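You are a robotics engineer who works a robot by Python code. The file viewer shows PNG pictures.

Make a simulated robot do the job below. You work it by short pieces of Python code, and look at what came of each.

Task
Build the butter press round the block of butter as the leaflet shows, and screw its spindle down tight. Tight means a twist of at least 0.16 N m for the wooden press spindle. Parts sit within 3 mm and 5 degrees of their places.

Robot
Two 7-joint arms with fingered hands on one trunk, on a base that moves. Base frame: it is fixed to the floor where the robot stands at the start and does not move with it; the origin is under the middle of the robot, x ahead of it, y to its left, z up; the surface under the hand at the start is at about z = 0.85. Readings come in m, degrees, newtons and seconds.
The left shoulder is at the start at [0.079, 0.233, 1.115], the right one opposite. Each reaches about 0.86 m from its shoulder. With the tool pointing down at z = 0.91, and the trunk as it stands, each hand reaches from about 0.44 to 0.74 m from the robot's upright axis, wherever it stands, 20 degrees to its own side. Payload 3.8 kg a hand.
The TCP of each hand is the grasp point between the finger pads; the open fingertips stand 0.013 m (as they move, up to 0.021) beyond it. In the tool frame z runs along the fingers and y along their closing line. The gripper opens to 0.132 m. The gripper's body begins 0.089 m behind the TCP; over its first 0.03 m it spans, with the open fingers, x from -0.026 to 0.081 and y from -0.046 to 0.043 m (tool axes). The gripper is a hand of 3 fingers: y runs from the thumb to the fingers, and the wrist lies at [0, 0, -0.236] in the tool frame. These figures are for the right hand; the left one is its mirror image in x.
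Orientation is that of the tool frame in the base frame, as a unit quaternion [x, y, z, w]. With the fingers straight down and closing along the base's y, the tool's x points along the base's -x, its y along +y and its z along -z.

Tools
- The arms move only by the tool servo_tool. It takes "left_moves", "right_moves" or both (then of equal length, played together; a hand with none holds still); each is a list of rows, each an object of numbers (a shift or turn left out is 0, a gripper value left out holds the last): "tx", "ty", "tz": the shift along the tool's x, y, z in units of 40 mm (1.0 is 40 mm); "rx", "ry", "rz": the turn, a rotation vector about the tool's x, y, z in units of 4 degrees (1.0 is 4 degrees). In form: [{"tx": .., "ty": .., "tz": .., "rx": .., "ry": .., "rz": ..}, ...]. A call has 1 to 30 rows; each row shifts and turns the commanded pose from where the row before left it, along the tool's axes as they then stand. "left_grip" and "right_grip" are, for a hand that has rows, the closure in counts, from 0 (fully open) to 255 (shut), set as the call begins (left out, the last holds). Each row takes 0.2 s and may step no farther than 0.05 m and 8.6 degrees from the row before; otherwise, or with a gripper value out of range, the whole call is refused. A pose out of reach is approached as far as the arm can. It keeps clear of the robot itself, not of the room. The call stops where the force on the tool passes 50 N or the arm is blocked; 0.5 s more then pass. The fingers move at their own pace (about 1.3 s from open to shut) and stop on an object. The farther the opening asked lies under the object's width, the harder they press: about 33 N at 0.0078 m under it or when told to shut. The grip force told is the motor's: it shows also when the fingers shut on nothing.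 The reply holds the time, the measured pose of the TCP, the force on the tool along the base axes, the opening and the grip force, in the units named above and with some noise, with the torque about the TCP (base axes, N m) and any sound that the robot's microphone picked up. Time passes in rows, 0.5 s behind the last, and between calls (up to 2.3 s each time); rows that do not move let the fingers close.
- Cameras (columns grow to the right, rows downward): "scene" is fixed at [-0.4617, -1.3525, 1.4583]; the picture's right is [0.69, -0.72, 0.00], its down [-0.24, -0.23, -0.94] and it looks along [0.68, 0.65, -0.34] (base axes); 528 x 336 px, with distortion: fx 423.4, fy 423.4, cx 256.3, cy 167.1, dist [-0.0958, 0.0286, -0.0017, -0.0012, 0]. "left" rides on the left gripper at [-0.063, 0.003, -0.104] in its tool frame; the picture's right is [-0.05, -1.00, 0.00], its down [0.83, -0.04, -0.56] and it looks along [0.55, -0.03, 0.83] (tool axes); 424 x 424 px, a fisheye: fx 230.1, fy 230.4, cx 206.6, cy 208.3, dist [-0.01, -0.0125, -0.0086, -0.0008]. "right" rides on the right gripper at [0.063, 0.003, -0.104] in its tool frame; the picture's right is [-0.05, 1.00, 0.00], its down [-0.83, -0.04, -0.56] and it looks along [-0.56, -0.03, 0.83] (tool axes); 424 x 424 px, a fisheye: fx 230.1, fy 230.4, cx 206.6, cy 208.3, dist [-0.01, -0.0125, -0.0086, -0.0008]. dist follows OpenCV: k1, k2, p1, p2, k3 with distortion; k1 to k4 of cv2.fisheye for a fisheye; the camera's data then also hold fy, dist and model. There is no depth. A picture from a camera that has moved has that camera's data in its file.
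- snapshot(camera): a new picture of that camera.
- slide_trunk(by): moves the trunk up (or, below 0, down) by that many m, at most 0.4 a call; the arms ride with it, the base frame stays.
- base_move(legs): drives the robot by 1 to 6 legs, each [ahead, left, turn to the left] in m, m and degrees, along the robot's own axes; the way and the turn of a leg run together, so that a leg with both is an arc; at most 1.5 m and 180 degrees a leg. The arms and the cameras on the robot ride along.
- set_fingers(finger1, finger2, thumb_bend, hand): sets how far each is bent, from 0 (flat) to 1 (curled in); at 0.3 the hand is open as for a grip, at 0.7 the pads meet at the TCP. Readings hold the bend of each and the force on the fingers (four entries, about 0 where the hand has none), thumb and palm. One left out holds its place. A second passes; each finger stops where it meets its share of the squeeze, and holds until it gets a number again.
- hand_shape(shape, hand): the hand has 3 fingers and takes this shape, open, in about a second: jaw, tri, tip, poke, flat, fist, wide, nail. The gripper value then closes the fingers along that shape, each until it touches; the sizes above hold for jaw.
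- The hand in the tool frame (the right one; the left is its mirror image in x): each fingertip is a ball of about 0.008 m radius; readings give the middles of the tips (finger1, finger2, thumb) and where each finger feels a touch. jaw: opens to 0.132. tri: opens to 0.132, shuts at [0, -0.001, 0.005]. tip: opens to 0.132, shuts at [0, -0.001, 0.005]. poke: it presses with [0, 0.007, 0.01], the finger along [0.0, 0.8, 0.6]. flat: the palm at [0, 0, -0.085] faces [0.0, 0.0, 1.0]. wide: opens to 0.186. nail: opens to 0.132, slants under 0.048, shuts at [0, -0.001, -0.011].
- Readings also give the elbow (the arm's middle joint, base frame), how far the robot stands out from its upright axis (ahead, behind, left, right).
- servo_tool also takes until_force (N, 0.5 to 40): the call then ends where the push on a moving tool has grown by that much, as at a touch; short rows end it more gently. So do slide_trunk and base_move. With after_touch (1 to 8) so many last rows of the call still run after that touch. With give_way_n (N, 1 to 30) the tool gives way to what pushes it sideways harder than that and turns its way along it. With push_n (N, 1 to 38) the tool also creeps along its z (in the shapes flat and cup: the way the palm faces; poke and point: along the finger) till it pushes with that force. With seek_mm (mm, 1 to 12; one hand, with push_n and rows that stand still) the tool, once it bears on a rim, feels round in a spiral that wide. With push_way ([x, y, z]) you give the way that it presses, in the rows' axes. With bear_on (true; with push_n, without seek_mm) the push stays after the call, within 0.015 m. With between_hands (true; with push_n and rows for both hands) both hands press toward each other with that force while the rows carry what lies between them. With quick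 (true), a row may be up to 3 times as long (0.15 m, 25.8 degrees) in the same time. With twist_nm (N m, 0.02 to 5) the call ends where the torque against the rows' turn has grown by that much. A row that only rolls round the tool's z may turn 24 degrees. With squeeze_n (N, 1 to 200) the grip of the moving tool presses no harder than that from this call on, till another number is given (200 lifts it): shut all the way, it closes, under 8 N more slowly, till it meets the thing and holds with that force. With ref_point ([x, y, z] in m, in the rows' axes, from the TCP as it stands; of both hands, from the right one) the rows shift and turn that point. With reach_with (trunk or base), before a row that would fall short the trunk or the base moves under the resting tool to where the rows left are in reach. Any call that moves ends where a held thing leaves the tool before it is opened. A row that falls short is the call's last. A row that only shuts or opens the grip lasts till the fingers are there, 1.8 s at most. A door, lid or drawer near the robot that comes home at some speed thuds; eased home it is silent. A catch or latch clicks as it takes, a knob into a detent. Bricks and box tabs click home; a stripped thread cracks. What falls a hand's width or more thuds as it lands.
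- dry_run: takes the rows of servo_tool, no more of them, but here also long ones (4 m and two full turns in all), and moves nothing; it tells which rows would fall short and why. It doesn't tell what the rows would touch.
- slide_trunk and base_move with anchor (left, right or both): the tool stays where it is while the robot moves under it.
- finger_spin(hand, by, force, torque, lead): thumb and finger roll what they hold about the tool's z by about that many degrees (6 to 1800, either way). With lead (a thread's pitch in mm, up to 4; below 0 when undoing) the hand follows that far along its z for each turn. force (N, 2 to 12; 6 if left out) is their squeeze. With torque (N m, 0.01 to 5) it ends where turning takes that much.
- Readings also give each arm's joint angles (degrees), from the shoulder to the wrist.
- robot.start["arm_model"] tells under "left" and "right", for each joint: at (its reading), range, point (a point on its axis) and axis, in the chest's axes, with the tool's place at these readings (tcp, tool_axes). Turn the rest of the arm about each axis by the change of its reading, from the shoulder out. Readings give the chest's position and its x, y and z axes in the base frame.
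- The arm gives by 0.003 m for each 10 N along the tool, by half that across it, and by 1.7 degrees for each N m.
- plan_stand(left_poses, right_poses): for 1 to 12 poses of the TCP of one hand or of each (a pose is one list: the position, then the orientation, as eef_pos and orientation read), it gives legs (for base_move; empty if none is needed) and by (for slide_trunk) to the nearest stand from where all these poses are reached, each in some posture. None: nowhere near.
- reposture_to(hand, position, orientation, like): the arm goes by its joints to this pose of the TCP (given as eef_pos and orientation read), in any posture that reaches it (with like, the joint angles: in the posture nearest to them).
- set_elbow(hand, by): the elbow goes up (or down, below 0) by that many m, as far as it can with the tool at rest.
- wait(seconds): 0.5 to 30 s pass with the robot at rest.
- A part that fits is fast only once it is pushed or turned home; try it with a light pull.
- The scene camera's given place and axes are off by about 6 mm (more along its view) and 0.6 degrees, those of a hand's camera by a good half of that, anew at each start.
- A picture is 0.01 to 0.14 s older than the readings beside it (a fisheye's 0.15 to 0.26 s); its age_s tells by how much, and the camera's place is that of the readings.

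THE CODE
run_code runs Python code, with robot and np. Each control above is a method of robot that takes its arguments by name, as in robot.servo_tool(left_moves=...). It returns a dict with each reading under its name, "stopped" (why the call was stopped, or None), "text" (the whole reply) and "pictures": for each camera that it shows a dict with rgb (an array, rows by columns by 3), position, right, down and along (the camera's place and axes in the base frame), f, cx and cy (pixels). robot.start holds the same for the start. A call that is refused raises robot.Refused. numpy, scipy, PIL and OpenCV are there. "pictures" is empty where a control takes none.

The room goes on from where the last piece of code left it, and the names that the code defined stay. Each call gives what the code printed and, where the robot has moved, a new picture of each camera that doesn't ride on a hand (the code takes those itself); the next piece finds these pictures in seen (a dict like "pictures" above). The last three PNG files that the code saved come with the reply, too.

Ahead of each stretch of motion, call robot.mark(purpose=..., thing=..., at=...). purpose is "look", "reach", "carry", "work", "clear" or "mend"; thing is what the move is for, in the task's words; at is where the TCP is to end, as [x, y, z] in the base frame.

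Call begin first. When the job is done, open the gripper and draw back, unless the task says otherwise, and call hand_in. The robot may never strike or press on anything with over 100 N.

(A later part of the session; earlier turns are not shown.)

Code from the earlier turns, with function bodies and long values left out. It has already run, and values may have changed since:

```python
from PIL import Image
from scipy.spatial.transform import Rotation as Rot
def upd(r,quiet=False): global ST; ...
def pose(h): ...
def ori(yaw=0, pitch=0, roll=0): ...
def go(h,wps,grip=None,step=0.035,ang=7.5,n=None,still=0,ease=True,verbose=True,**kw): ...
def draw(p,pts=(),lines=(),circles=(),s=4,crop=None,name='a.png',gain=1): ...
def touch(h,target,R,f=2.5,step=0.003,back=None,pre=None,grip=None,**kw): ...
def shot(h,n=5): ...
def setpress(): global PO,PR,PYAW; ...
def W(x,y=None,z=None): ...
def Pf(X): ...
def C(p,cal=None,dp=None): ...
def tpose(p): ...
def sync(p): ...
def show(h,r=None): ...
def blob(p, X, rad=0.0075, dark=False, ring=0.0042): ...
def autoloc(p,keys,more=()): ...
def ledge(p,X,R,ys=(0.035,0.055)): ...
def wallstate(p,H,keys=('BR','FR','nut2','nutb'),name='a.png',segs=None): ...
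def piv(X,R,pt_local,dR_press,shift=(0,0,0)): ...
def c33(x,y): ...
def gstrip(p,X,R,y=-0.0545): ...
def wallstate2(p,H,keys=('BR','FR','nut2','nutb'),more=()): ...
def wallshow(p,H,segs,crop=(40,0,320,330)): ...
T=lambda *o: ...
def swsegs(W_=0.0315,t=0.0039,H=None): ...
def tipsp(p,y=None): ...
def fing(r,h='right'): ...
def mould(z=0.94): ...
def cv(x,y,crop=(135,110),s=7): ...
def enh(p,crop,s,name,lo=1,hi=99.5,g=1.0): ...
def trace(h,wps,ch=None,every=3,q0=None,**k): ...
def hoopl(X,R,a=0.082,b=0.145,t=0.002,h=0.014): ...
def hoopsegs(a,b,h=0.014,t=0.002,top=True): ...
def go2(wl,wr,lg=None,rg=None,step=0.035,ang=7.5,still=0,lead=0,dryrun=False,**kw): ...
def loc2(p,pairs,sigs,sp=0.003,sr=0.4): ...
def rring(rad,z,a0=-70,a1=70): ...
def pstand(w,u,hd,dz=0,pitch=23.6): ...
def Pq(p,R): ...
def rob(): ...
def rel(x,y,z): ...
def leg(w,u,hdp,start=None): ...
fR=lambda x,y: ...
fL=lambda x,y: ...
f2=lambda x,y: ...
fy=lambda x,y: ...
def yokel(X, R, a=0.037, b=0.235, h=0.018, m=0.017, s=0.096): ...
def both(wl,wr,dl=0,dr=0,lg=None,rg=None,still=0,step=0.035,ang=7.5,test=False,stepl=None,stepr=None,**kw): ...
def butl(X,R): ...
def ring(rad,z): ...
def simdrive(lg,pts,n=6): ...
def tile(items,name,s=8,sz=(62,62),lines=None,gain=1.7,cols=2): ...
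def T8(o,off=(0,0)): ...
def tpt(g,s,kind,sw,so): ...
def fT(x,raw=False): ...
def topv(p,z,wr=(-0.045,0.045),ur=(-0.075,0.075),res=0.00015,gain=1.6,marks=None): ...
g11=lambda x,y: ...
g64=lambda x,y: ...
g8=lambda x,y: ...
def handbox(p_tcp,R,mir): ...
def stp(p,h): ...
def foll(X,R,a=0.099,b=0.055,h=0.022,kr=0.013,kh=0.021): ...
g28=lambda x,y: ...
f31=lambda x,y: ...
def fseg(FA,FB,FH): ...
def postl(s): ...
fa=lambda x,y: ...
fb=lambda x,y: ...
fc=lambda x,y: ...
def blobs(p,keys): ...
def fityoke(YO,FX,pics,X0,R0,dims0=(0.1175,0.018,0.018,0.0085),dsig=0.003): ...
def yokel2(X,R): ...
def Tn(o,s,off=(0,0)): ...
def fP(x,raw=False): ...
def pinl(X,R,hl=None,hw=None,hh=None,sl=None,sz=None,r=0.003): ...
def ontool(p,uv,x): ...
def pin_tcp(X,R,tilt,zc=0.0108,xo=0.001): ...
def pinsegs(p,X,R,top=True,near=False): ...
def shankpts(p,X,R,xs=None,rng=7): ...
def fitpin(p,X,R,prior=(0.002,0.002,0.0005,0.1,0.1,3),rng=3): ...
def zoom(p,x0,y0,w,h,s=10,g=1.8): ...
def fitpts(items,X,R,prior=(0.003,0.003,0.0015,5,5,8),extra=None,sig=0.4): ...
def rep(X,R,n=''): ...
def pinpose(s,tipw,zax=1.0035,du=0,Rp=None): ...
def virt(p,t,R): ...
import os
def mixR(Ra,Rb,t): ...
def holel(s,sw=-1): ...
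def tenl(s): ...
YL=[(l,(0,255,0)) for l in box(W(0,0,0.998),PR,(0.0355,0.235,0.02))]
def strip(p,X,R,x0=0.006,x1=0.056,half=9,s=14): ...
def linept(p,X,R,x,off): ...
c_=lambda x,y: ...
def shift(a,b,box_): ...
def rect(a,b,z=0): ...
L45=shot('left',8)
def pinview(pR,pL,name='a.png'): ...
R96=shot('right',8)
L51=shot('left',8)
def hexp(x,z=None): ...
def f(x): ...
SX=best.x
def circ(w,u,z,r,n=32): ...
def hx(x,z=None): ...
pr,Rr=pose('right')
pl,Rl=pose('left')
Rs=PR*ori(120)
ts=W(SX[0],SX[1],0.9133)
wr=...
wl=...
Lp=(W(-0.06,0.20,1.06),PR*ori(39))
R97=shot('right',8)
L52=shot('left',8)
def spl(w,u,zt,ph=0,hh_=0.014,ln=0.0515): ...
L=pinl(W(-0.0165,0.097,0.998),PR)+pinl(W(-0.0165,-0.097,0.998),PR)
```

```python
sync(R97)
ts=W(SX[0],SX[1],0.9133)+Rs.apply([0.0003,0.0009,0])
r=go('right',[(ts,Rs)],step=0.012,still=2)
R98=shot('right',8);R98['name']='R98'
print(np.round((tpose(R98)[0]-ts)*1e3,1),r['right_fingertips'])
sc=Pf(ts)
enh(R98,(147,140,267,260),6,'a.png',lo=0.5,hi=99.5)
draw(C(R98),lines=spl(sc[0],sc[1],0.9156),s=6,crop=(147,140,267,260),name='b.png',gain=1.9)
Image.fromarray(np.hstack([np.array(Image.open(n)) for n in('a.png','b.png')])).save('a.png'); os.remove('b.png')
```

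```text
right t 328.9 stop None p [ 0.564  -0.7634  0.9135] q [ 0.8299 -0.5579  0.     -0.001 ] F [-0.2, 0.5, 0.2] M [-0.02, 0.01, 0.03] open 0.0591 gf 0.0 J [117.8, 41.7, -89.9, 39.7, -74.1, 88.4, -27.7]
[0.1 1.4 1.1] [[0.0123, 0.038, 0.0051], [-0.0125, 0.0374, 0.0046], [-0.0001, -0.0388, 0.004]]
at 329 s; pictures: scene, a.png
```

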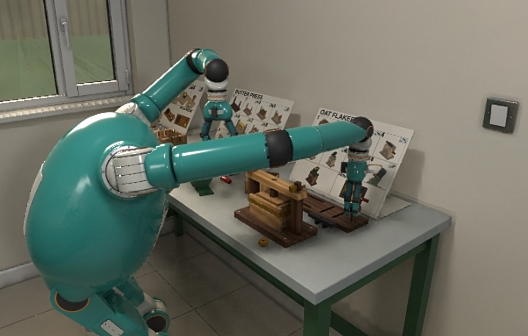

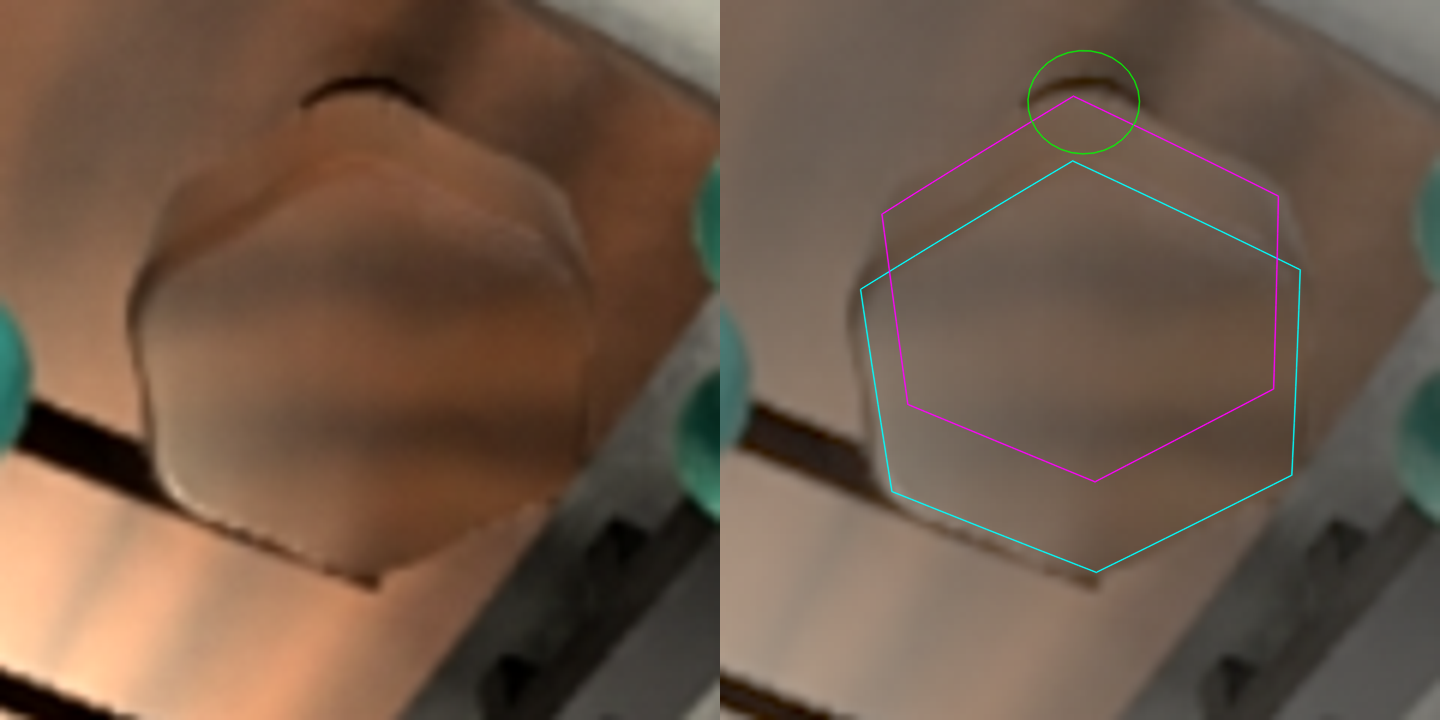

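```python
r=upd(robot.servo_tool(right_moves=[{'tx':0.001/0.04,'tz':0.001/0.04}]+[{'tx':0.0}]*4,right_grip=255,squeeze_n=18)); show('right',r); print(r['right_fingertips'],r['right_finger forces'],r['right_touch'])
R99=shot('right',8);R99['name']='R99'
enh(R99,(137,130,277,270),5,'a.png',lo=0.5,hi=99.5)
draw(C(R99),lines=spl(sc[0],sc[1],0.9156),s=5,crop=(137,130,277,270),name='b.png',gain=1.9)
Image.fromarray(np.hstack([np.array(Image.open(n)) for n in('a.png','b.png')])).save('a.png'); os.remove('b.png')
print(np.round(Pf(tipsp(R99)),4))
```

```text
right t 330.4 stop None p [ 0.5646 -0.7648  0.913 ] q [ 0.8299 -0.5579  0.     -0.001 ] F [1.4, 0.0, -0.2] M [-0.01, 0.02, 0.03] open 0.0312 gf 18.3 J [117.7, 41.5, -89.9, 39.3, -74.2, 88.4, -28.0]
[[0.0116, 0.0241, 0.0054], [-0.0124, 0.0241, 0.0051], [-0.0001, -0.0248, 0.0035]] [4.0, 4.7, 0.0, 0.0, 8.6, 0.0] [[0.0077, 0.0192, 0.005], [-0.0083, 0.0194, 0.0055], [-0.0001, -0.0184, 0.0055]]
[[ 0.1693 -0.172   0.9067]
 [ 0.1572 -0.1513  0.907 ]
 [ 0.2057 -0.1374  0.9086]]
at 330 s; pictures: scene, a.png
```

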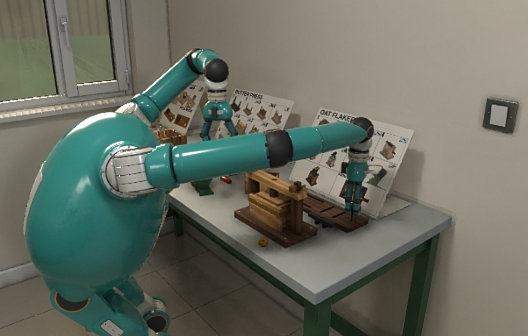

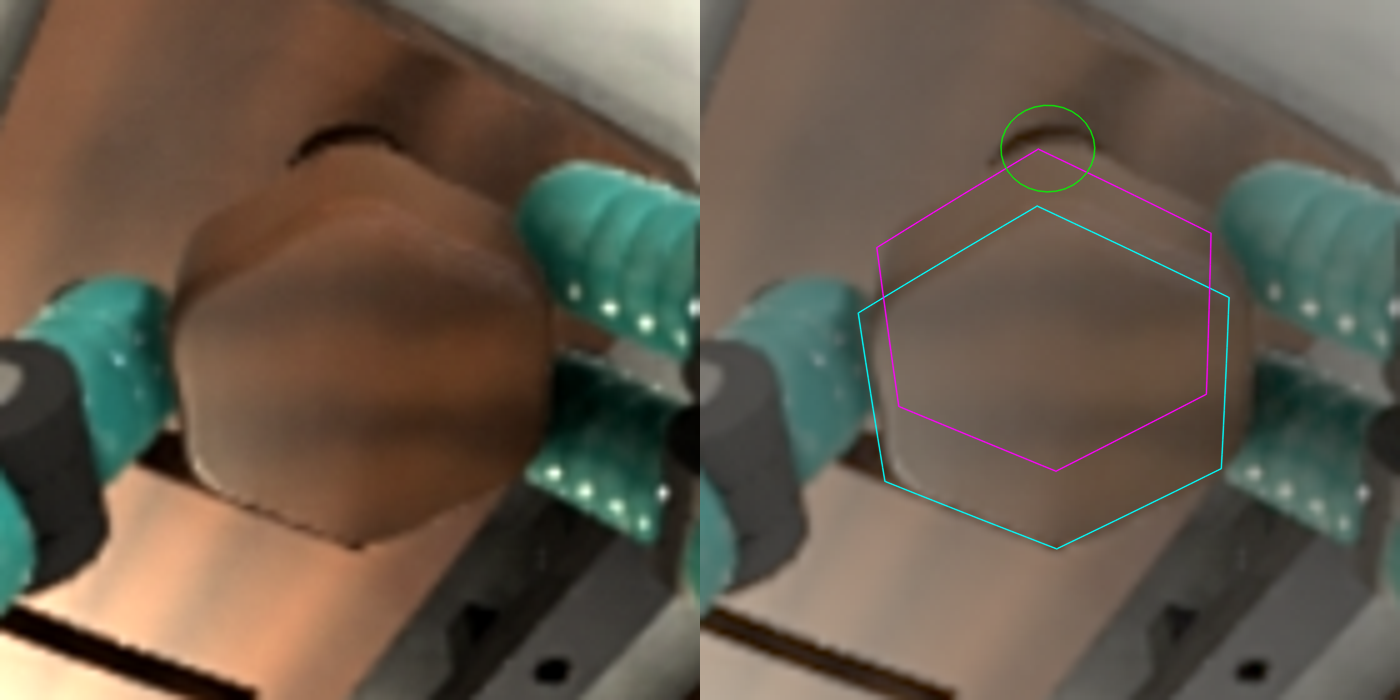

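```python
sync(R99); p0,R0=pose('right')
robot.mark(purpose='carry',thing='spindle',at=[float(v) for v in W(0,0,1.07)])
r=go('right',[(p0+[0,0,0.032],R0)],step=0.005,still=2,until_force=7,ease=False)
print(r['right_fingertips'],r['right_finger forces'],r['right_touch'])
R100=shot('right',8);R100['name']='R100'; L53=shot('left',8); L53['name']='L53'; L53['dp']=L52['dp']
s2=Pf(tpose(R100)[0]); print(np.round(s2,4))
enh(R100,(137,110,277,250),5,'a.png',lo=0.5,hi=99.5)
draw(C(R100),lines=spl(s2[0],s2[1],s2[2]+0.003),s=5,crop=(137,110,277,250),name='b.png',gain=1.9)
Image.fromarray(np.hstack([np.array(Image.open(n)) for n in('a.png','b.png')])).save('a.png')
tile([(L53,W(s2[0],s2[1],0.91))],'b.png',s=8,sz=(80,80),cols=1,lines=spl(s2[0],s2[1],s2[2]+0.003))
```

```text
right t 332.3 stop None p [ 0.564  -0.7646  0.9447] q [ 0.8299 -0.5579  0.     -0.001 ] F [0.3, -0.2, -0.4] M [-0.03, 0.0, -0.05] open 0.031 gf 17.3 J [120.5, 41.1, -89.4, 36.6, -73.9, 91.9, -29.4]
[[0.0117, 0.0237, 0.0051], [-0.0124, 0.0241, 0.0051], [-0.0001, -0.0248, 0.0039]] [8.0, 8.5, 0.0, 0.0, 16.3, 0.0] [[0.0081, 0.0199, 0.0044], [-0.0095, 0.0188, 0.0048], [0.0006, -0.018, 0.0047]]
[ 0.1852 -0.15    0.9442]
L53 (344, 143)
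at 332 s; pictures: scene, a.png, b.png
```

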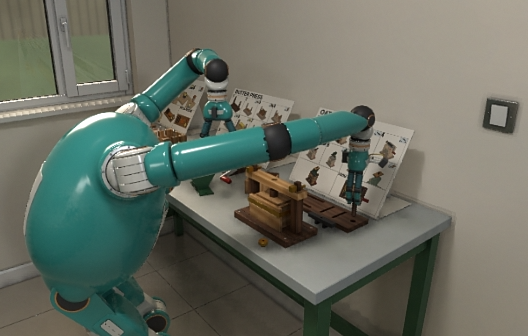

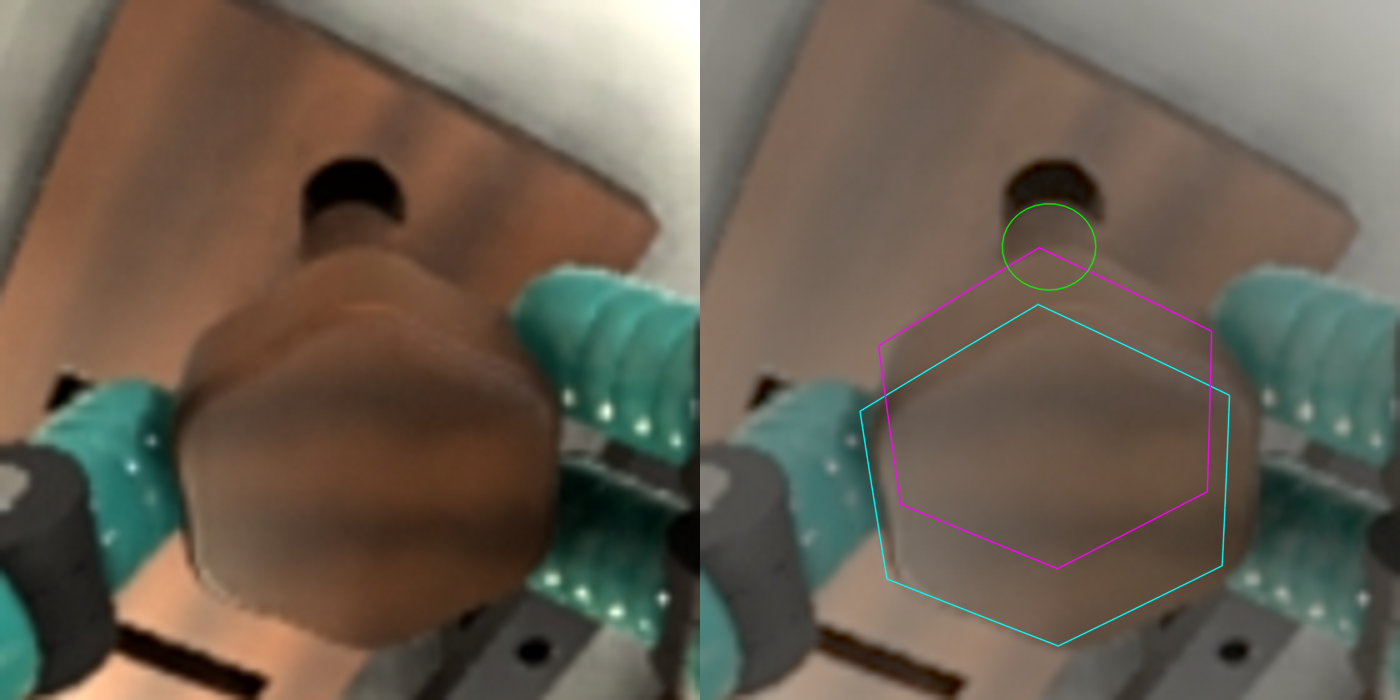

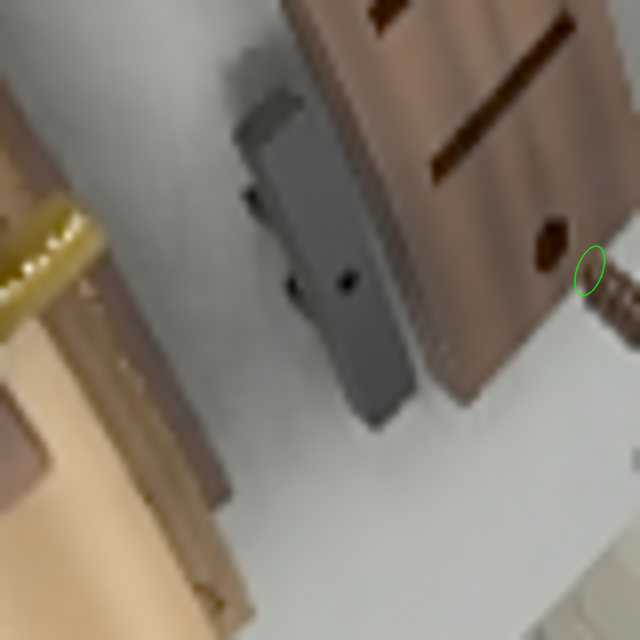

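```python
sync(R100); p0,R0=pose('right')
# spindle in the tool frame: knob centre (at the fingertips' height) and tip
KC=np.array([0.0,0.0018,0.005]); KT=np.array([0.0,0.0,0.0625])
def sp_tcp(yaw,tipz,w=0,u=0):
    a=(KT-KC)/np.linalg.norm(KT-KC); Ral=Rot.align_vectors([[0,0,1]],[a])[0]
    R=PR*ori(yaw)*Ral; return W(w,u,tipz)-R.apply(KT),R
Ph=sp_tcp(276,1.009)
wr=[(W(0.178,-0.143,1.01),PR*ori(145)),(W(0.12,-0.095,1.08),PR*ori(195)),(W(0.045,-0.033,1.092),PR*ori(245)),(Ph[0]+[0,0,0.008],PR*ori(272)),Ph]
both([],wr,test=True,step=0.03); trace('right',wr,step=0.03)
```

```text
0 [-0.057  0.198  1.06 ] [ 0.185 -0.15   0.955] d 0.42
2 [-0.057  0.198  1.06 ] [ 0.181 -0.146  0.996] d 0.42
4 [-0.057  0.198  1.06 ] [ 0.173 -0.138  1.026] d 0.41
6 [-0.057  0.198  1.06 ] [ 0.157 -0.125  1.052] d 0.39
8 [-0.057  0.198  1.06 ] [ 0.136 -0.108  1.071] d 0.36
10 [-0.057  0.198  1.06 ] [ 0.116 -0.092  1.081] d 0.34
12 [-0.057  0.198  1.06 ] [ 0.095 -0.074  1.087] d 0.31
14 [-0.057  0.198  1.06 ] [ 0.072 -0.055  1.09 ] d 0.28
16 [-0.057  0.198  1.06 ] [ 0.048 -0.036  1.092] d 0.26
18 [-0.057  0.198  1.06 ] [ 0.018 -0.014  1.089] d 0.22
20 [-0.057  0.198  1.06 ] [-0.002 -0.     1.079] d 0.21
22 every row is in reach
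left fingertips at the last pose, as now bent (base frame): [[0.371, -0.36, 1.056], [0.35, -0.372, 1.056], [0.382, -0.402, 1.057]]
right fingertips at the last pose, as now bent (base frame): [[0.424, -0.579, 1.068], [0.424, -0.603, 1.068], [0.376, -0.589, 1.067]]
0 [ 0.565 -0.764  0.955] [124.  41. -99.  36. -66.  90. -35.] err 0.0000 0.0 margin 25 elbow [ 0.27 -0.69  1.18]
3 [ 0.558 -0.756  1.012] [ 131.   41. -104.   35.  -60.   94.  -57.] err 0.0000 0.0 margin 21 elbow [ 0.27 -0.68  1.21]
6 [ 0.54  -0.736  1.052] [ 136.   46. -105.   45.  -58.   95.  -74.] err 0.0000 0.0 margin 20 elbow [ 0.25 -0.69  1.25]
9 [ 0.513 -0.707  1.078] [ 141.   52. -104.   59.  -58.   95.  -88.] err 0.0000 0.0 margin 20 elbow [ 0.22 -0.71  1.27]
12 [ 0.486 -0.677  1.087] [ 143.   56. -100.   71.  -59.   95. -102.] err 0.0000 0.0 margin 20 elbow [ 0.19 -0.72  1.28]
15 [ 0.456 -0.644  1.091] [ 144.   60.  -96.   83.  -59.   95. -115.] err 0.0000 0.0 margin 20 elbow [ 0.17 -0.73  1.28]
18 [ 0.418 -0.606  1.089] [ 143.   64.  -90.   95.  -59.   95. -127.] err 0.0000 0.0 margin 20 elbow [ 0.16 -0.74  1.28]
21 [ 0.4   -0.59   1.071] [ 139.   67.  -85.  104.  -62.   93. -139.] err 0.0000 0.0 margin 22 elbow [ 0.15 -0.76  1.27]
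at 332 s; pictures: scene
```

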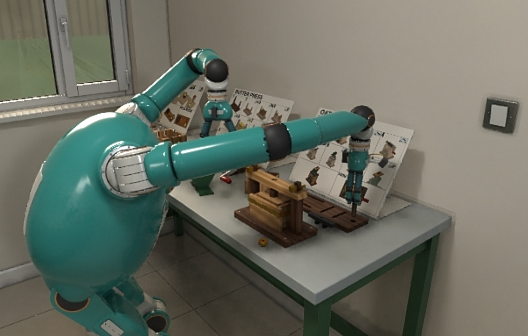

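```python
Ph=sp_tcp(292,1.008)
wr=[(W(0.178,-0.143,1.01),PR*ori(148)),(W(0.12,-0.095,1.08),PR*ori(202)),(W(0.045,-0.033,1.092),PR*ori(258)),(Ph[0]+[0,0,0.008],PR*ori(288)),Ph]
robot.mark(purpose='carry',thing='spindle',at=[float(v) for v in Ph[0]])
r=go('right',wr,step=0.03,still=4)
print(r['right_fingertips'],r['right_finger forces'],r["right joints allow a turn about the tool's z of"])
R101=shot('right',8);R101['name']='R101'; L54=shot('left',8); L54['name']='L54'; autoloc(L54,['FL','BL','nut2'])
def spm(p,KC_=None,KT_=None):
    kc=KC if KC_ is None else KC_; kt=KT if KT_ is None else KT_
    tp,tR=tpose(p); a=(kt-kc)/np.linalg.norm(kt-kc); R=tR*Rot.align_vectors([a],[[0,0,1]])[0]; T=tp+tR.apply(kt)
    def ring(d,r,n=32): t=np.linspace(0,2*np.pi,n+1); return T+R.apply(np.stack([r*np.cos(t),r*np.sin(t),0*t-d],1))
    return [ring(0.0655,0.0212,6),(ring(0.0515,0.0212,6),(255,0,255)),(ring(0,0.007),(0,255,0)),(ring(0.025,0.007),(0,255,0)),(ring(0.0515,0.007),(0,255,0))]
L=spm(R101)+[(circ(0,0,0.998,0.0075),(255,255,0))]
draw(C(L54),lines=L,s=2,name='a.png',gain=1.5); draw(C(R101),lines=L,s=2,name='b.png',gain=1.6)
Image.fromarray(np.hstack([np.array(Image.open(n)) for n in('a.png','b.png')])).save('a.png'); os.remove('b.png')
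```

```text
right t 338.0 stop None p [ 0.4012 -0.5914  1.0725] q [0.6119 0.7908 0.012  0.007 ] F [0.0, 0.6, -0.6] M [-0.01, -0.01, 0.02] open 0.031 gf 18.0 J [127.6, 65.0, -68.4, 103.3, -66.4, 102.0, -151.8]
[[0.0117, 0.0237, 0.0051], [-0.0124, 0.0241, 0.0051], [-0.0001, -0.0248, 0.0039]] [8.3, 8.6, 0.0, 0.0, 16.2, 0.0] [340.0, -20.0]
localize [0.6  0.54 0.2 ] [-0.1   0.05  0.07] res [ 0.3  0.1  0.  -0.2 -0.2  0.4]
at 338 s; pictures: scene, a.png
```

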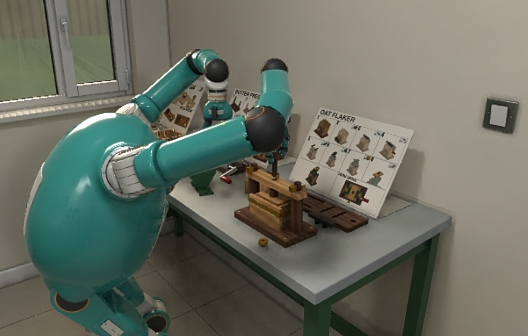

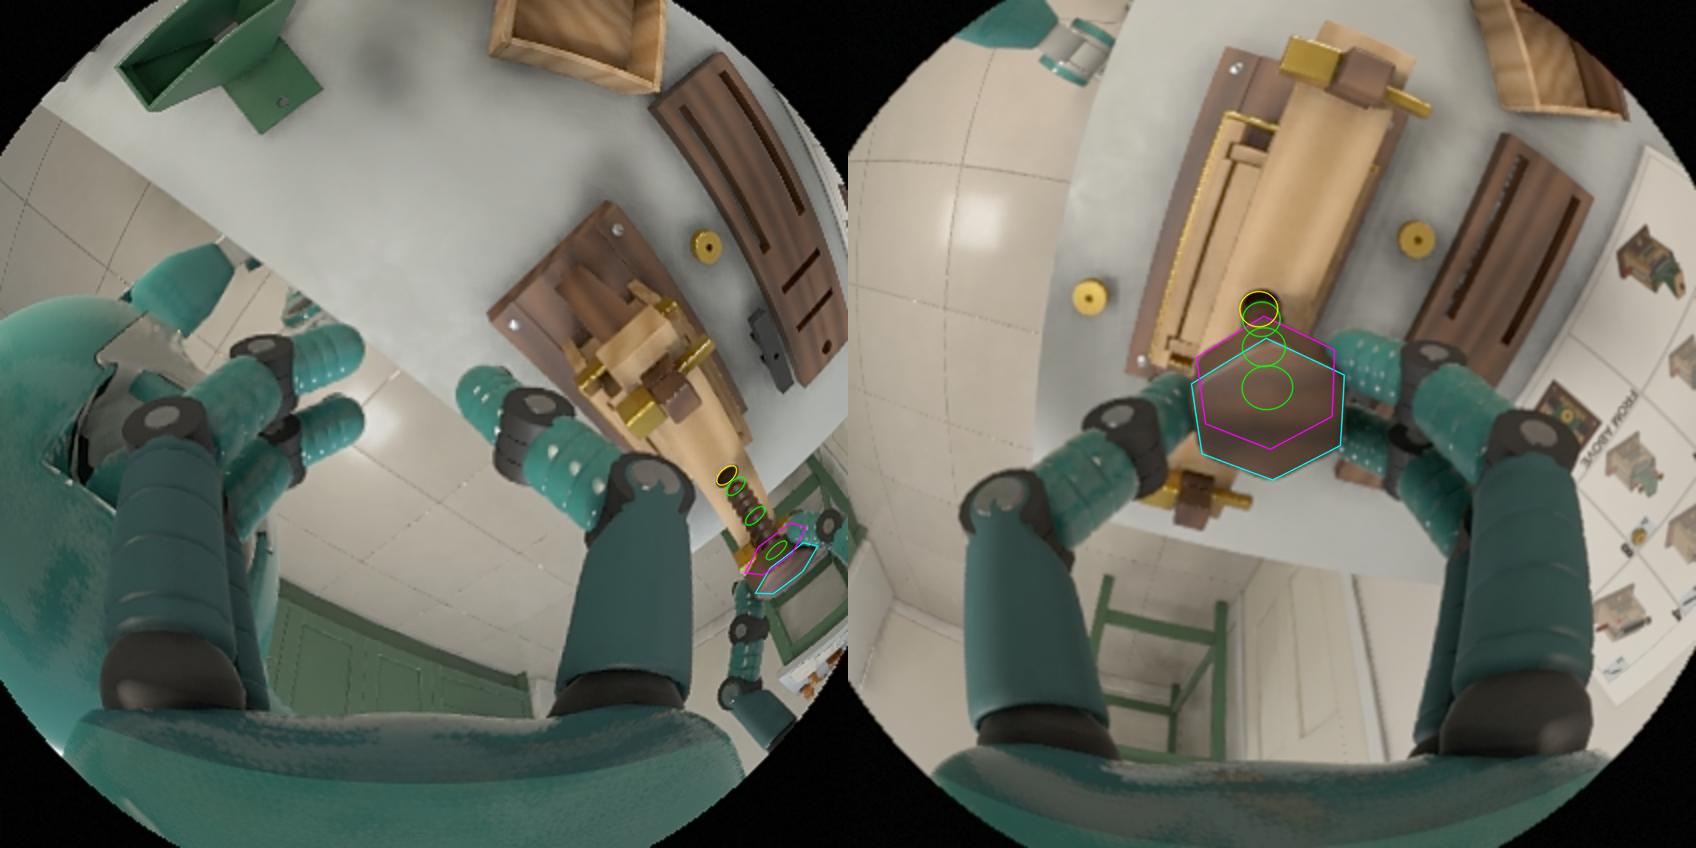

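```python
autoloc(R101,['FL','FR','nut2','nutb'])
tp,tR=tpose(R101); print('tip',np.round(Pf(tp+tR.apply(KT)),4),'knob',np.round(Pf(tp+tR.apply(KC)),4))
L=spm(R101)+[(circ(0,0,0.998,0.0075),(255,255,0))]
a=[]
for ln in(L,[]):
    tile([(L54,W(0,0,1.03))],'t1.png',s=8,sz=(80,80),cols=1,lines=ln,gain=1.9); tile([(R101,W(0,0,1.005))],'t2.png',s=16,sz=(40,40),cols=1,lines=ln,gain=2.1)
    a.append(np.hstack([np.array(Image.open(n)) for n in('t1.png','t2.png')]))
os.remove('t1.png');os.remove('t2.png'); Image.fromarray(np.vstack(a)).save('a.png')
S=shot('scene',8) if False else None
try:
    ps=robot.snapshot(camera='scene')['pictures']['scene']; ps['h']='scene'
    draw(C(ps),lines=[circ(0,0,0.998,0.0075),np.array([W(0,0,0.96),W(0,0,1.08)])],s=10,crop=(245,135,305,215),name='b.png',gain=1.8)
except Exception as e: print(e)
```

```text
localize [-0.29  0.11 -0.11] [-0.01 -0.05 -0.05] res [ 0.  -0.2  0.2  0.1 -0.2  0.  -0.1  0.1]
tip [ 0.0003 -0.0001  1.0088] knob [ 0.0006 -0.0002  1.0663]
L54 (335, 216)
R101 (186, 137)
L54 (335, 216)
R101 (186, 137)
at 338 s; pictures: a.png, b.png
```

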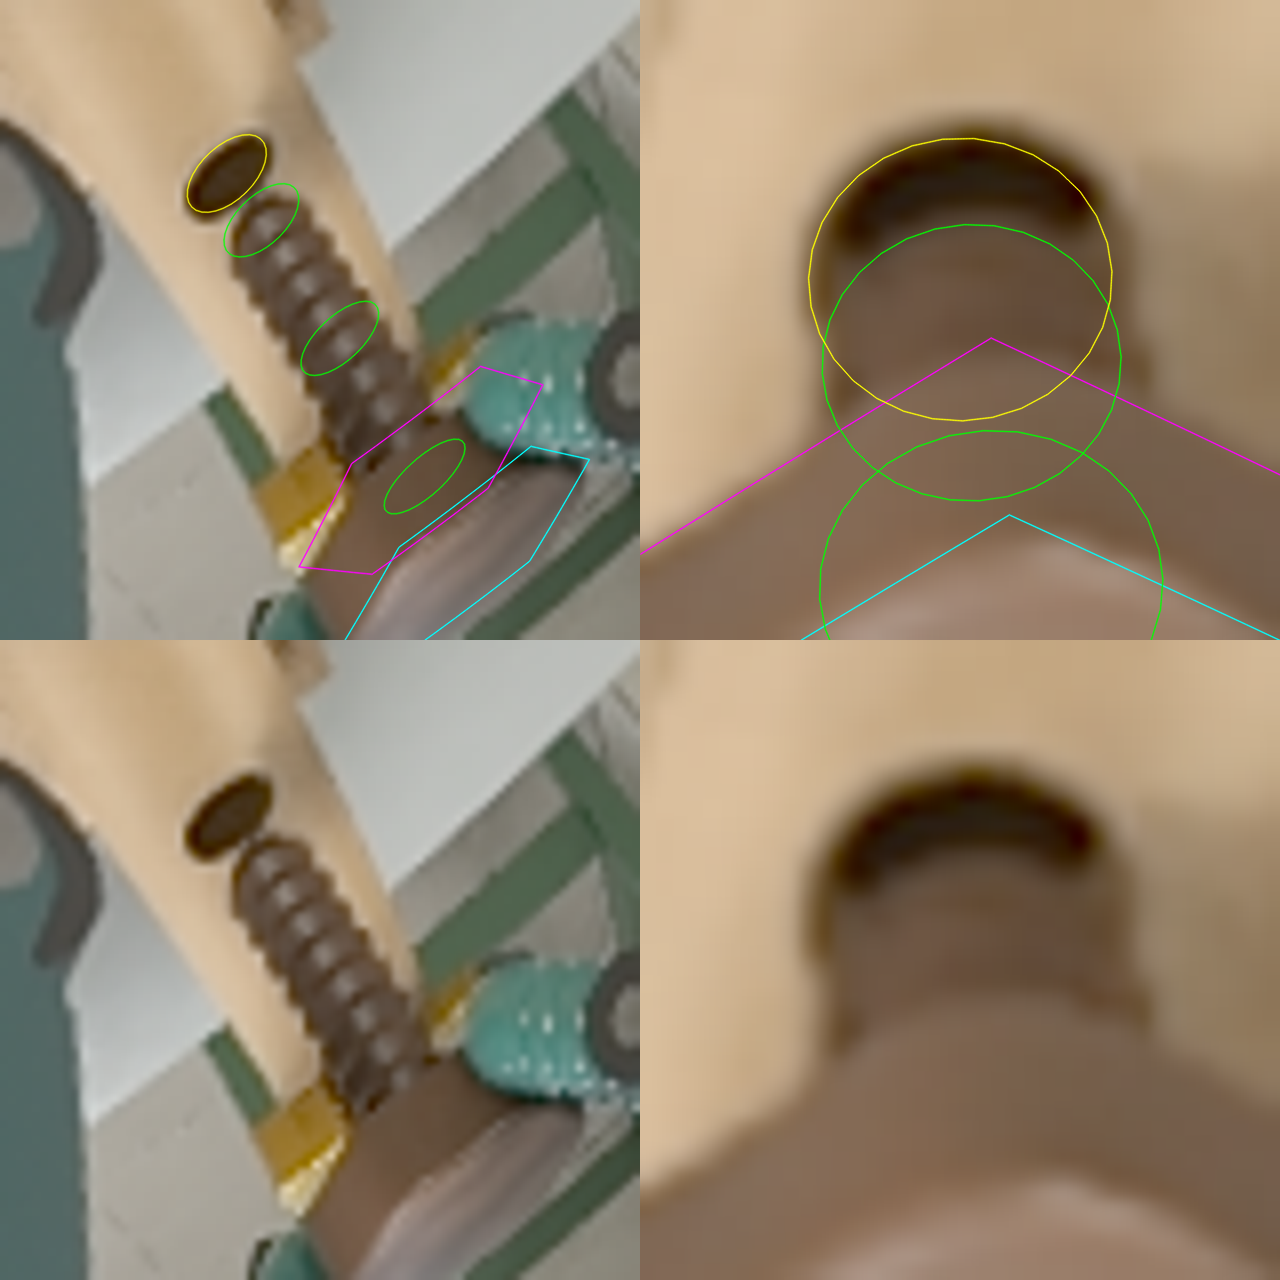

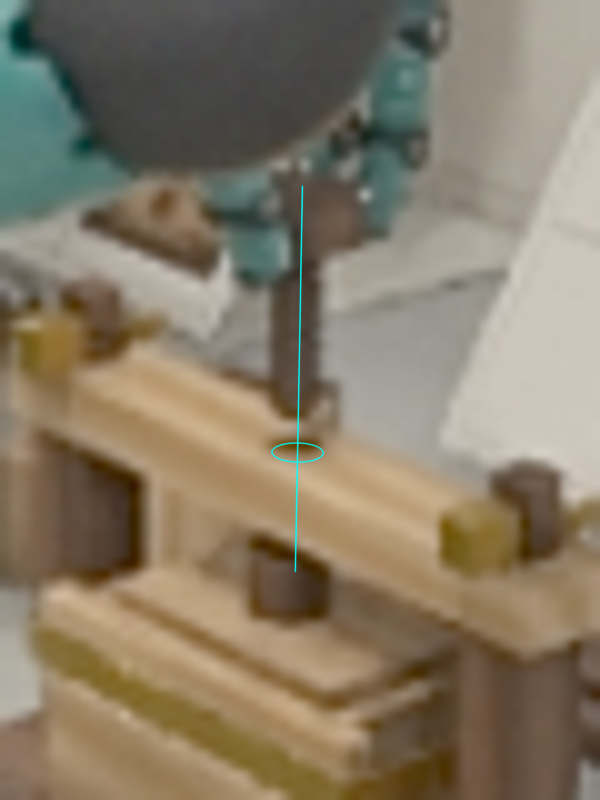

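```python
sync(R101); p0,R0=pose('right')
tg=p0+PR.apply([-0.0002,0,-0.044])
r=touch('right',tg,R0,f=3.0,step=0.003)
print(r['right_fingertips'],r['right_finger forces'])
R102=shot('right',8);R102['name']='R102'; L55=shot('left',8); L55['name']='L55'; autoloc(L55,['FL','BL','nut2']); autoloc(R102,['FL','nut2','nutb'])
tp,tR=tpose(R102); print('tip',np.round(Pf(tp+tR.apply(KT)),4),'knob',np.round(Pf(tp+tR.apply(KC)),4))
def spview(pl_,pr_):
    L=spm(pr_)+[(circ(0,0,0.998,0.0078),(255,255,0))]; a=[]
    for ln in(L,[]):
        tile([(pl_,W(0,0,1.025))],'t1.png',s=7,sz=(80,80),cols=1,lines=ln,gain=1.9); tile([(pr_,tpose(pr_)[0]-[0,0,0.02])],'t2.png',s=4,sz=(140,140),cols=1,lines=ln,gain=2.0)
        a.append(np.hstack([np.array(Image.open(n)) for n in('t1.png','t2.png')]))
    os.remove('t1.png');os.remove('t2.png'); Image.fromarray(np.vstack(a)).save('a.png')
def scv(name='b.png',n=6):
    P=[robot.snapshot(camera='scene')['pictures']['scene'] for _ in range(n)]; ps=dict(P[0]); ps['rgb']=np.mean([p['rgb'] for p in P],0); ps['h']='scene'
    draw(C(ps),lines=[],s=10,crop=(235,140,315,230),name=name,gain=1.8); return ps
spview(L55,R102); S_a=scv()
```

```text
right t 339.9 stop stopped in row 7 (right hand): the force on the tool changed by as much as was asked; the commanded pose now lies on the row's line, as far along as the tool got p [ 0.3994 -0.5912  1.056 ] q [0.6119 0.7908 0.012  0.007 ] F [-0.3, -0.5, 1.3] M [-0.03, -0.05, 0.03] open 0.0313 gf 17.7 J [125.9, 65.4, -69.6, 105.3, -67.5, 99.7, -151.4]
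  !! ["stopped in row 7 (right hand): the force on the tool changed by as much as was asked; the commanded pose now lies on the row's line, as far along as the tool got"]
[[0.0117, 0.0237, 0.0051], [-0.0124, 0.0241, 0.0051], [-0.0001, -0.0248, 0.0039]] [8.8, 9.7, 0.0, 0.0, 17.1, 0.0]
localize [0.65 0.48 0.25] [-0.09  0.05  0.08] res [ 0.3 -0.   0.1 -0.1 -0.3  0.4]
localize [ 0.06 -0.24  0.02] [ 0.04 -0.01  0.02] res [ 0.1 -0.1 -0.1  0.   0.   0. ]
tip [-0.0005  0.0003  0.9938] knob [-0.0003  0.0003  1.0513]
L55 (333, 213)
R102 (135, 116)
L55 (333, 213)
R102 (135, 116)
at 340 s; pictures: scene, a.png, b.png
```

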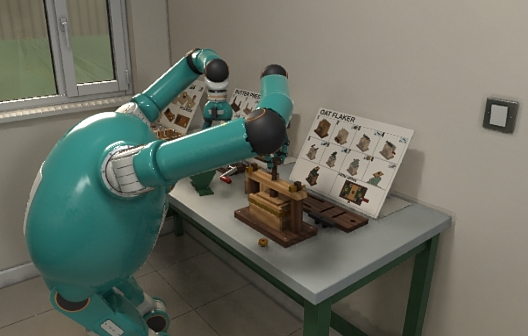

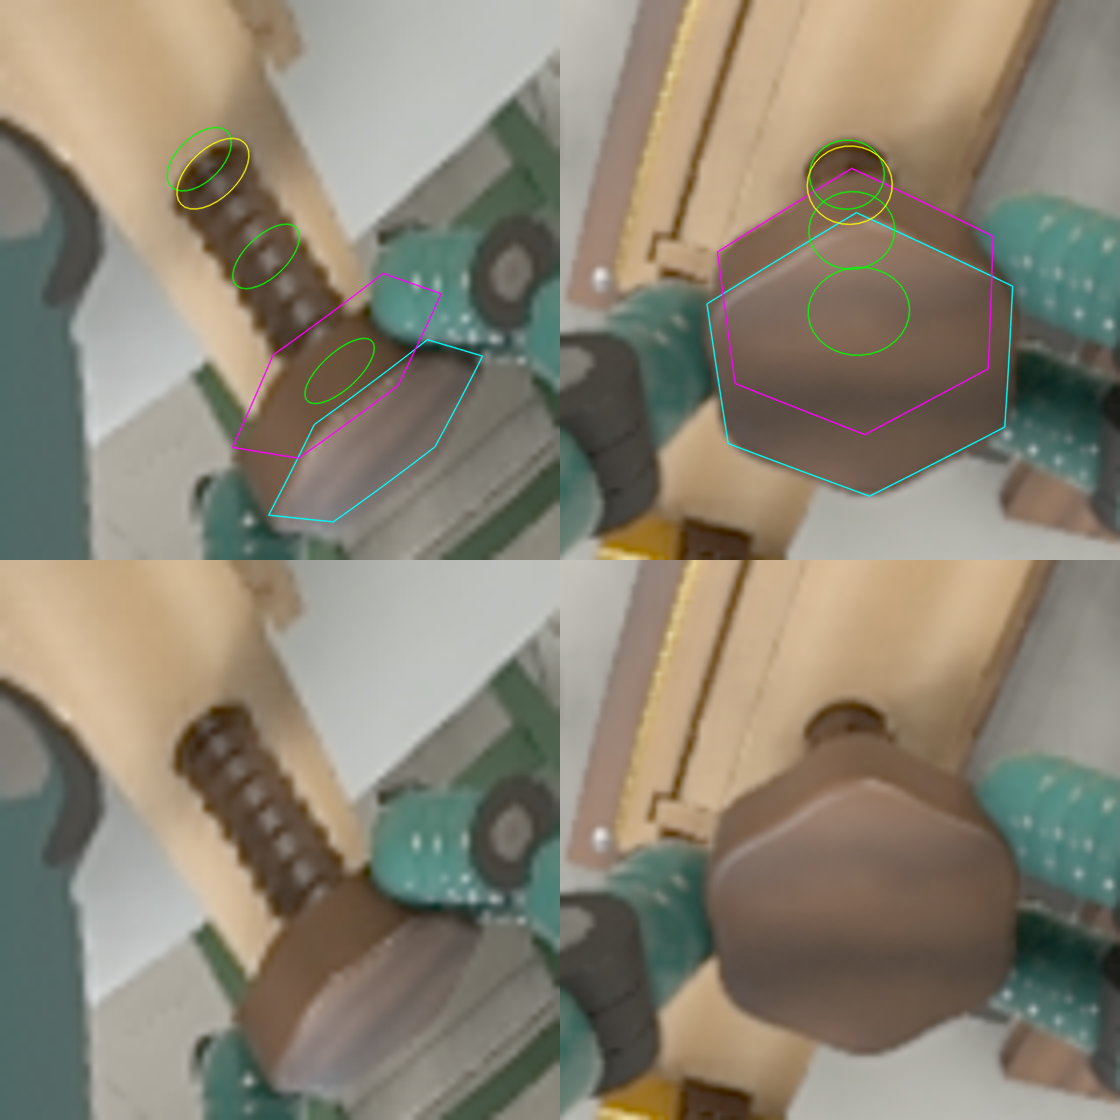

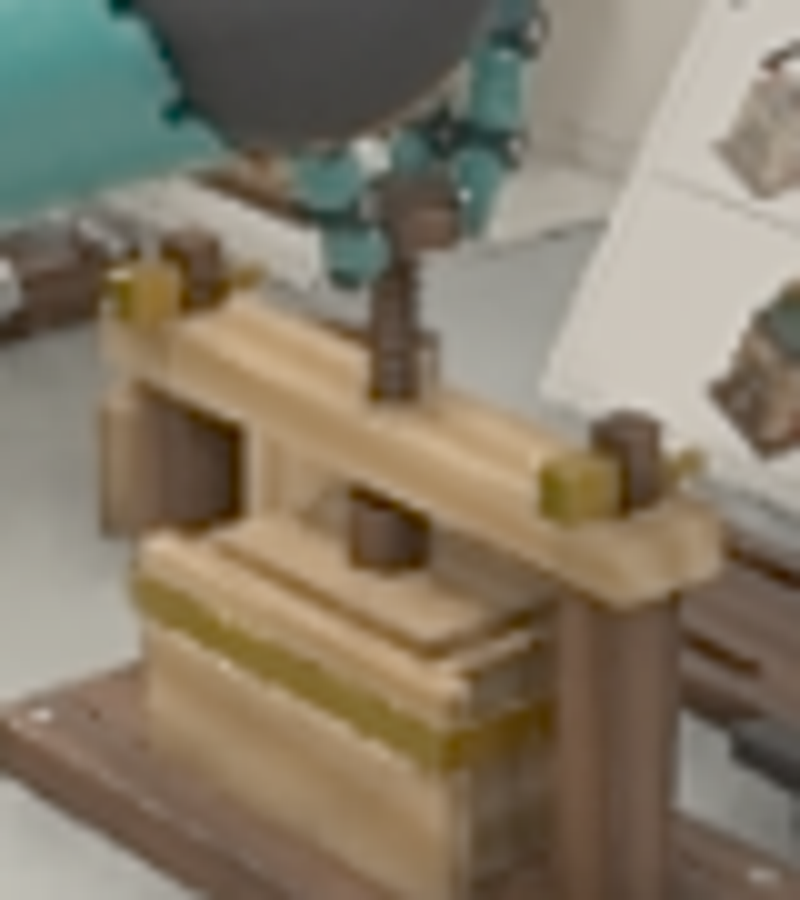

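```python
ax=(KT-KC)/np.linalg.norm(KT-KC)
def turnrows(deg,per,axis=np.array([0,0,1.]),still=0):
    n=int(np.ceil(abs(deg)/per-1e-9)); v=axis*deg/n/4
    return [dict(rx=float(v[0]),ry=float(v[1]),rz=float(v[2])) for _ in range(n)]+[{'tx':0.0}]*still
def rpt(r):
    show('right',r); print('  ',r['right_fingertips'],r['right_finger forces'],r["right joints allow a turn about the tool's z of"])
    ex=[l for l in r['text'].split('\n') if l.split(':')[0] not in r or l.startswith('sound')]
    if ex: print('  |',' / '.join(ex))
robot.mark(purpose='work',thing='spindle',at=[float(v) for v in W(0,0,1.03)])
r=upd(robot.servo_tool(right_moves=turnrows(170,8.5,ax),ref_point=[0.0,0.0013,0.005],push_n=3,twist_nm=0.12)); rpt(r)
R103=shot('right',8);R103['name']='R103'; L56=shot('left',8); L56['name']='L56'; autoloc(L56,['FL','BL','nut2'])
tp,tR=tpose(R103); print('tip',np.round(Pf(tp+tR.apply(KT)),4),'knob',np.round(Pf(tp+tR.apply(KC)),4))
spview(L56,R103)
```

```text
right t 344.4 stop None p [ 0.4022 -0.5897  1.0542] q [ 0.8394 -0.5433 -0.008   0.012 ] F [2.7, 1.4, 2.2] M [0.04, -0.06, 0.07] open 0.0313 gf 17.8 J [135.7, 64.4, -83.9, 102.7, -62.6, 95.1, 15.3]
   [[0.0117, 0.0237, 0.0051], [-0.0124, 0.0241, 0.0051], [-0.0001, -0.0248, 0.0039]] [8.8, 8.9, 0.0, 0.0, 18.9, 0.0] [170.0, -190.0]
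localize [0.67 0.6  0.2 ] [-0.11  0.06  0.08] res [ 0.4  0.1  0.  -0.2 -0.2  0.4]
tip [-0.0003 -0.      0.9912] knob [-0.0006 -0.0001  1.0488]
L56 (333, 213)
R103 (135, 116)
L56 (333, 213)
R103 (135, 116)
at 344 s; pictures: scene, a.png
```

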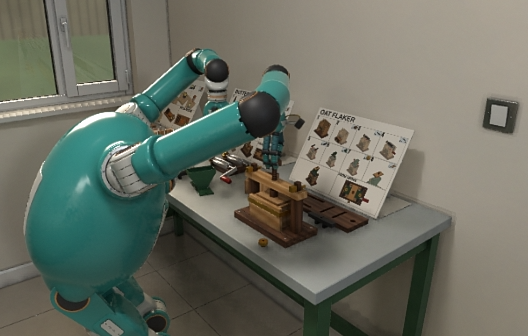

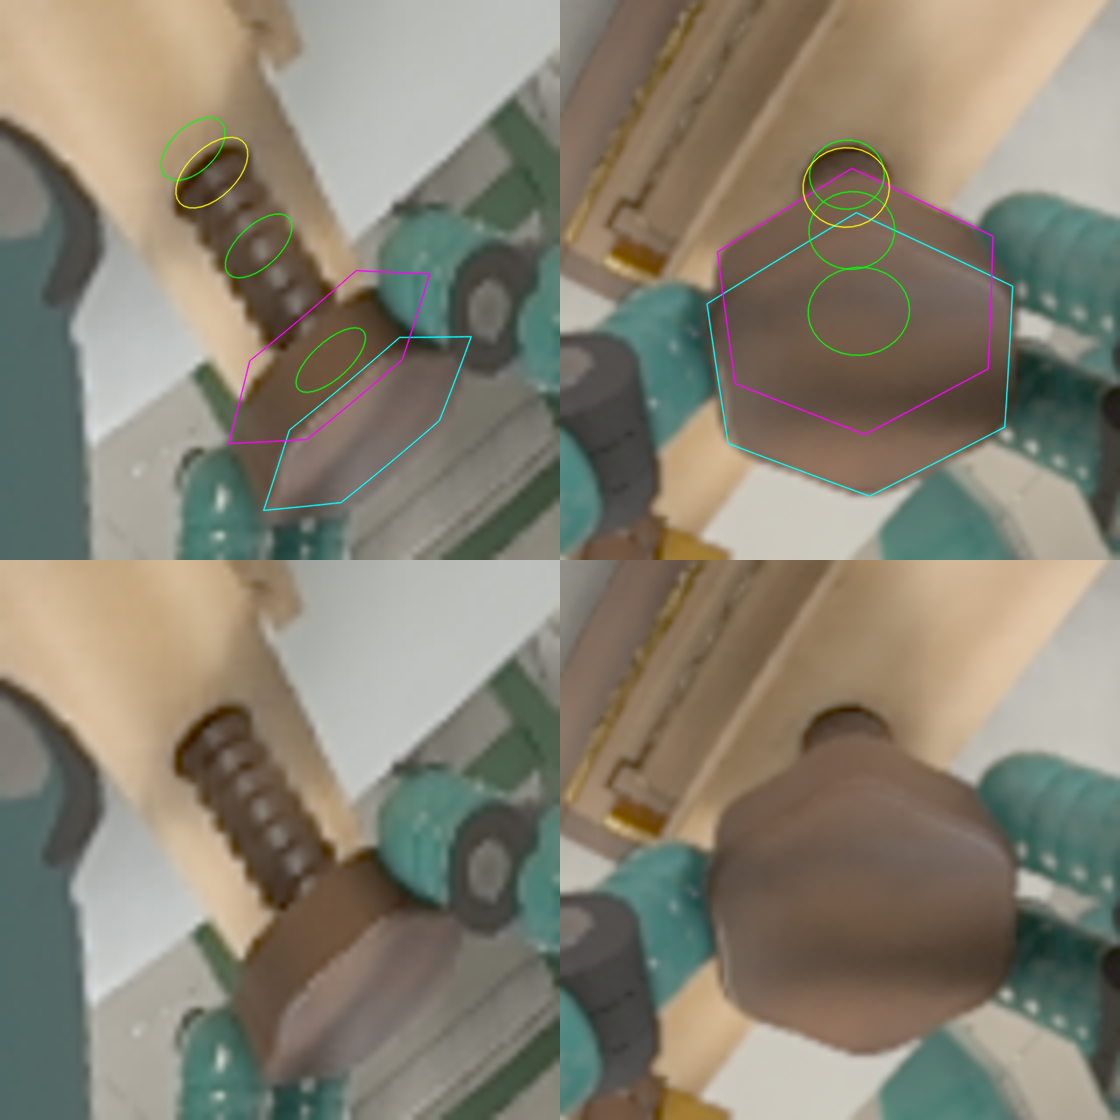

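```python
def turnrows(deg,per,axis=np.array([0,0,1.]),still=0,pitch=0,shift=None):
    n=int(np.ceil(abs(deg)/per-1e-9)); v=axis*deg/n/4; dz=pitch*deg/360/n/0.04
    rows=[dict(rx=float(v[0]),ry=float(v[1]),rz=float(v[2]),tz=float(dz)) for _ in range(n)]
    if shift is not None:
        s=pose('right')[1].inv().apply(shift)/0.04; rows[0].update(tx=float(s[0]),ty=float(s[1]))
    return rows+[{'tx':0.0}]*still
for per in(15,8.5):
    try:
        r=upd(robot.servo_tool(right_moves=turnrows(150,per,ax,pitch=0.006,shift=np.array([0.0004,0.0002,0])),ref_point=[0.0,0.001,0.005],push_n=2,twist_nm=0.12)); print('per',per); break
    except robot.Refused as e: print('refused',e)
rpt(r)
R104=shot('right',8);R104['name']='R104'; L57=shot('left',8); L57['name']='L57'; autoloc(L57,['FL','BL','nut2'])
tp,tR=tpose(R104); print('tip',np.round(Pf(tp+tR.apply(KT)),4),'knob',np.round(Pf(tp+tR.apply(KC)),4))
spview(L57,R104)
```

```text
per 15
right t 346.9 stop None p [ 0.4014 -0.591   1.0517] q [0.309 0.951 0.012 0.005] F [-0.7, -2.8, 0.5] M [0.01, -0.03, 0.07] open 0.0312 gf 18.2 J [146.8, 66.7, -99.5, 105.0, -57.2, 84.6, 160.8]
   [[0.0117, 0.0237, 0.0051], [-0.0124, 0.0241, 0.0051], [-0.0001, -0.0248, 0.0039]] [8.7, 9.1, 0.0, 0.0, 18.6, 0.0] [20.0, -340.0]
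localize [0.62 0.46 0.15] [-0.08  0.05  0.08] res [ 0.3  0.   0.1 -0.2 -0.2  0.5]
tip [0.0013 0.0005 0.99  ] knob [0.0015 0.0008 1.0475]
L57 (333, 213)
R104 (135, 116)
L57 (333, 213)
R104 (135, 116)
at 347 s; pictures: scene, a.png
```

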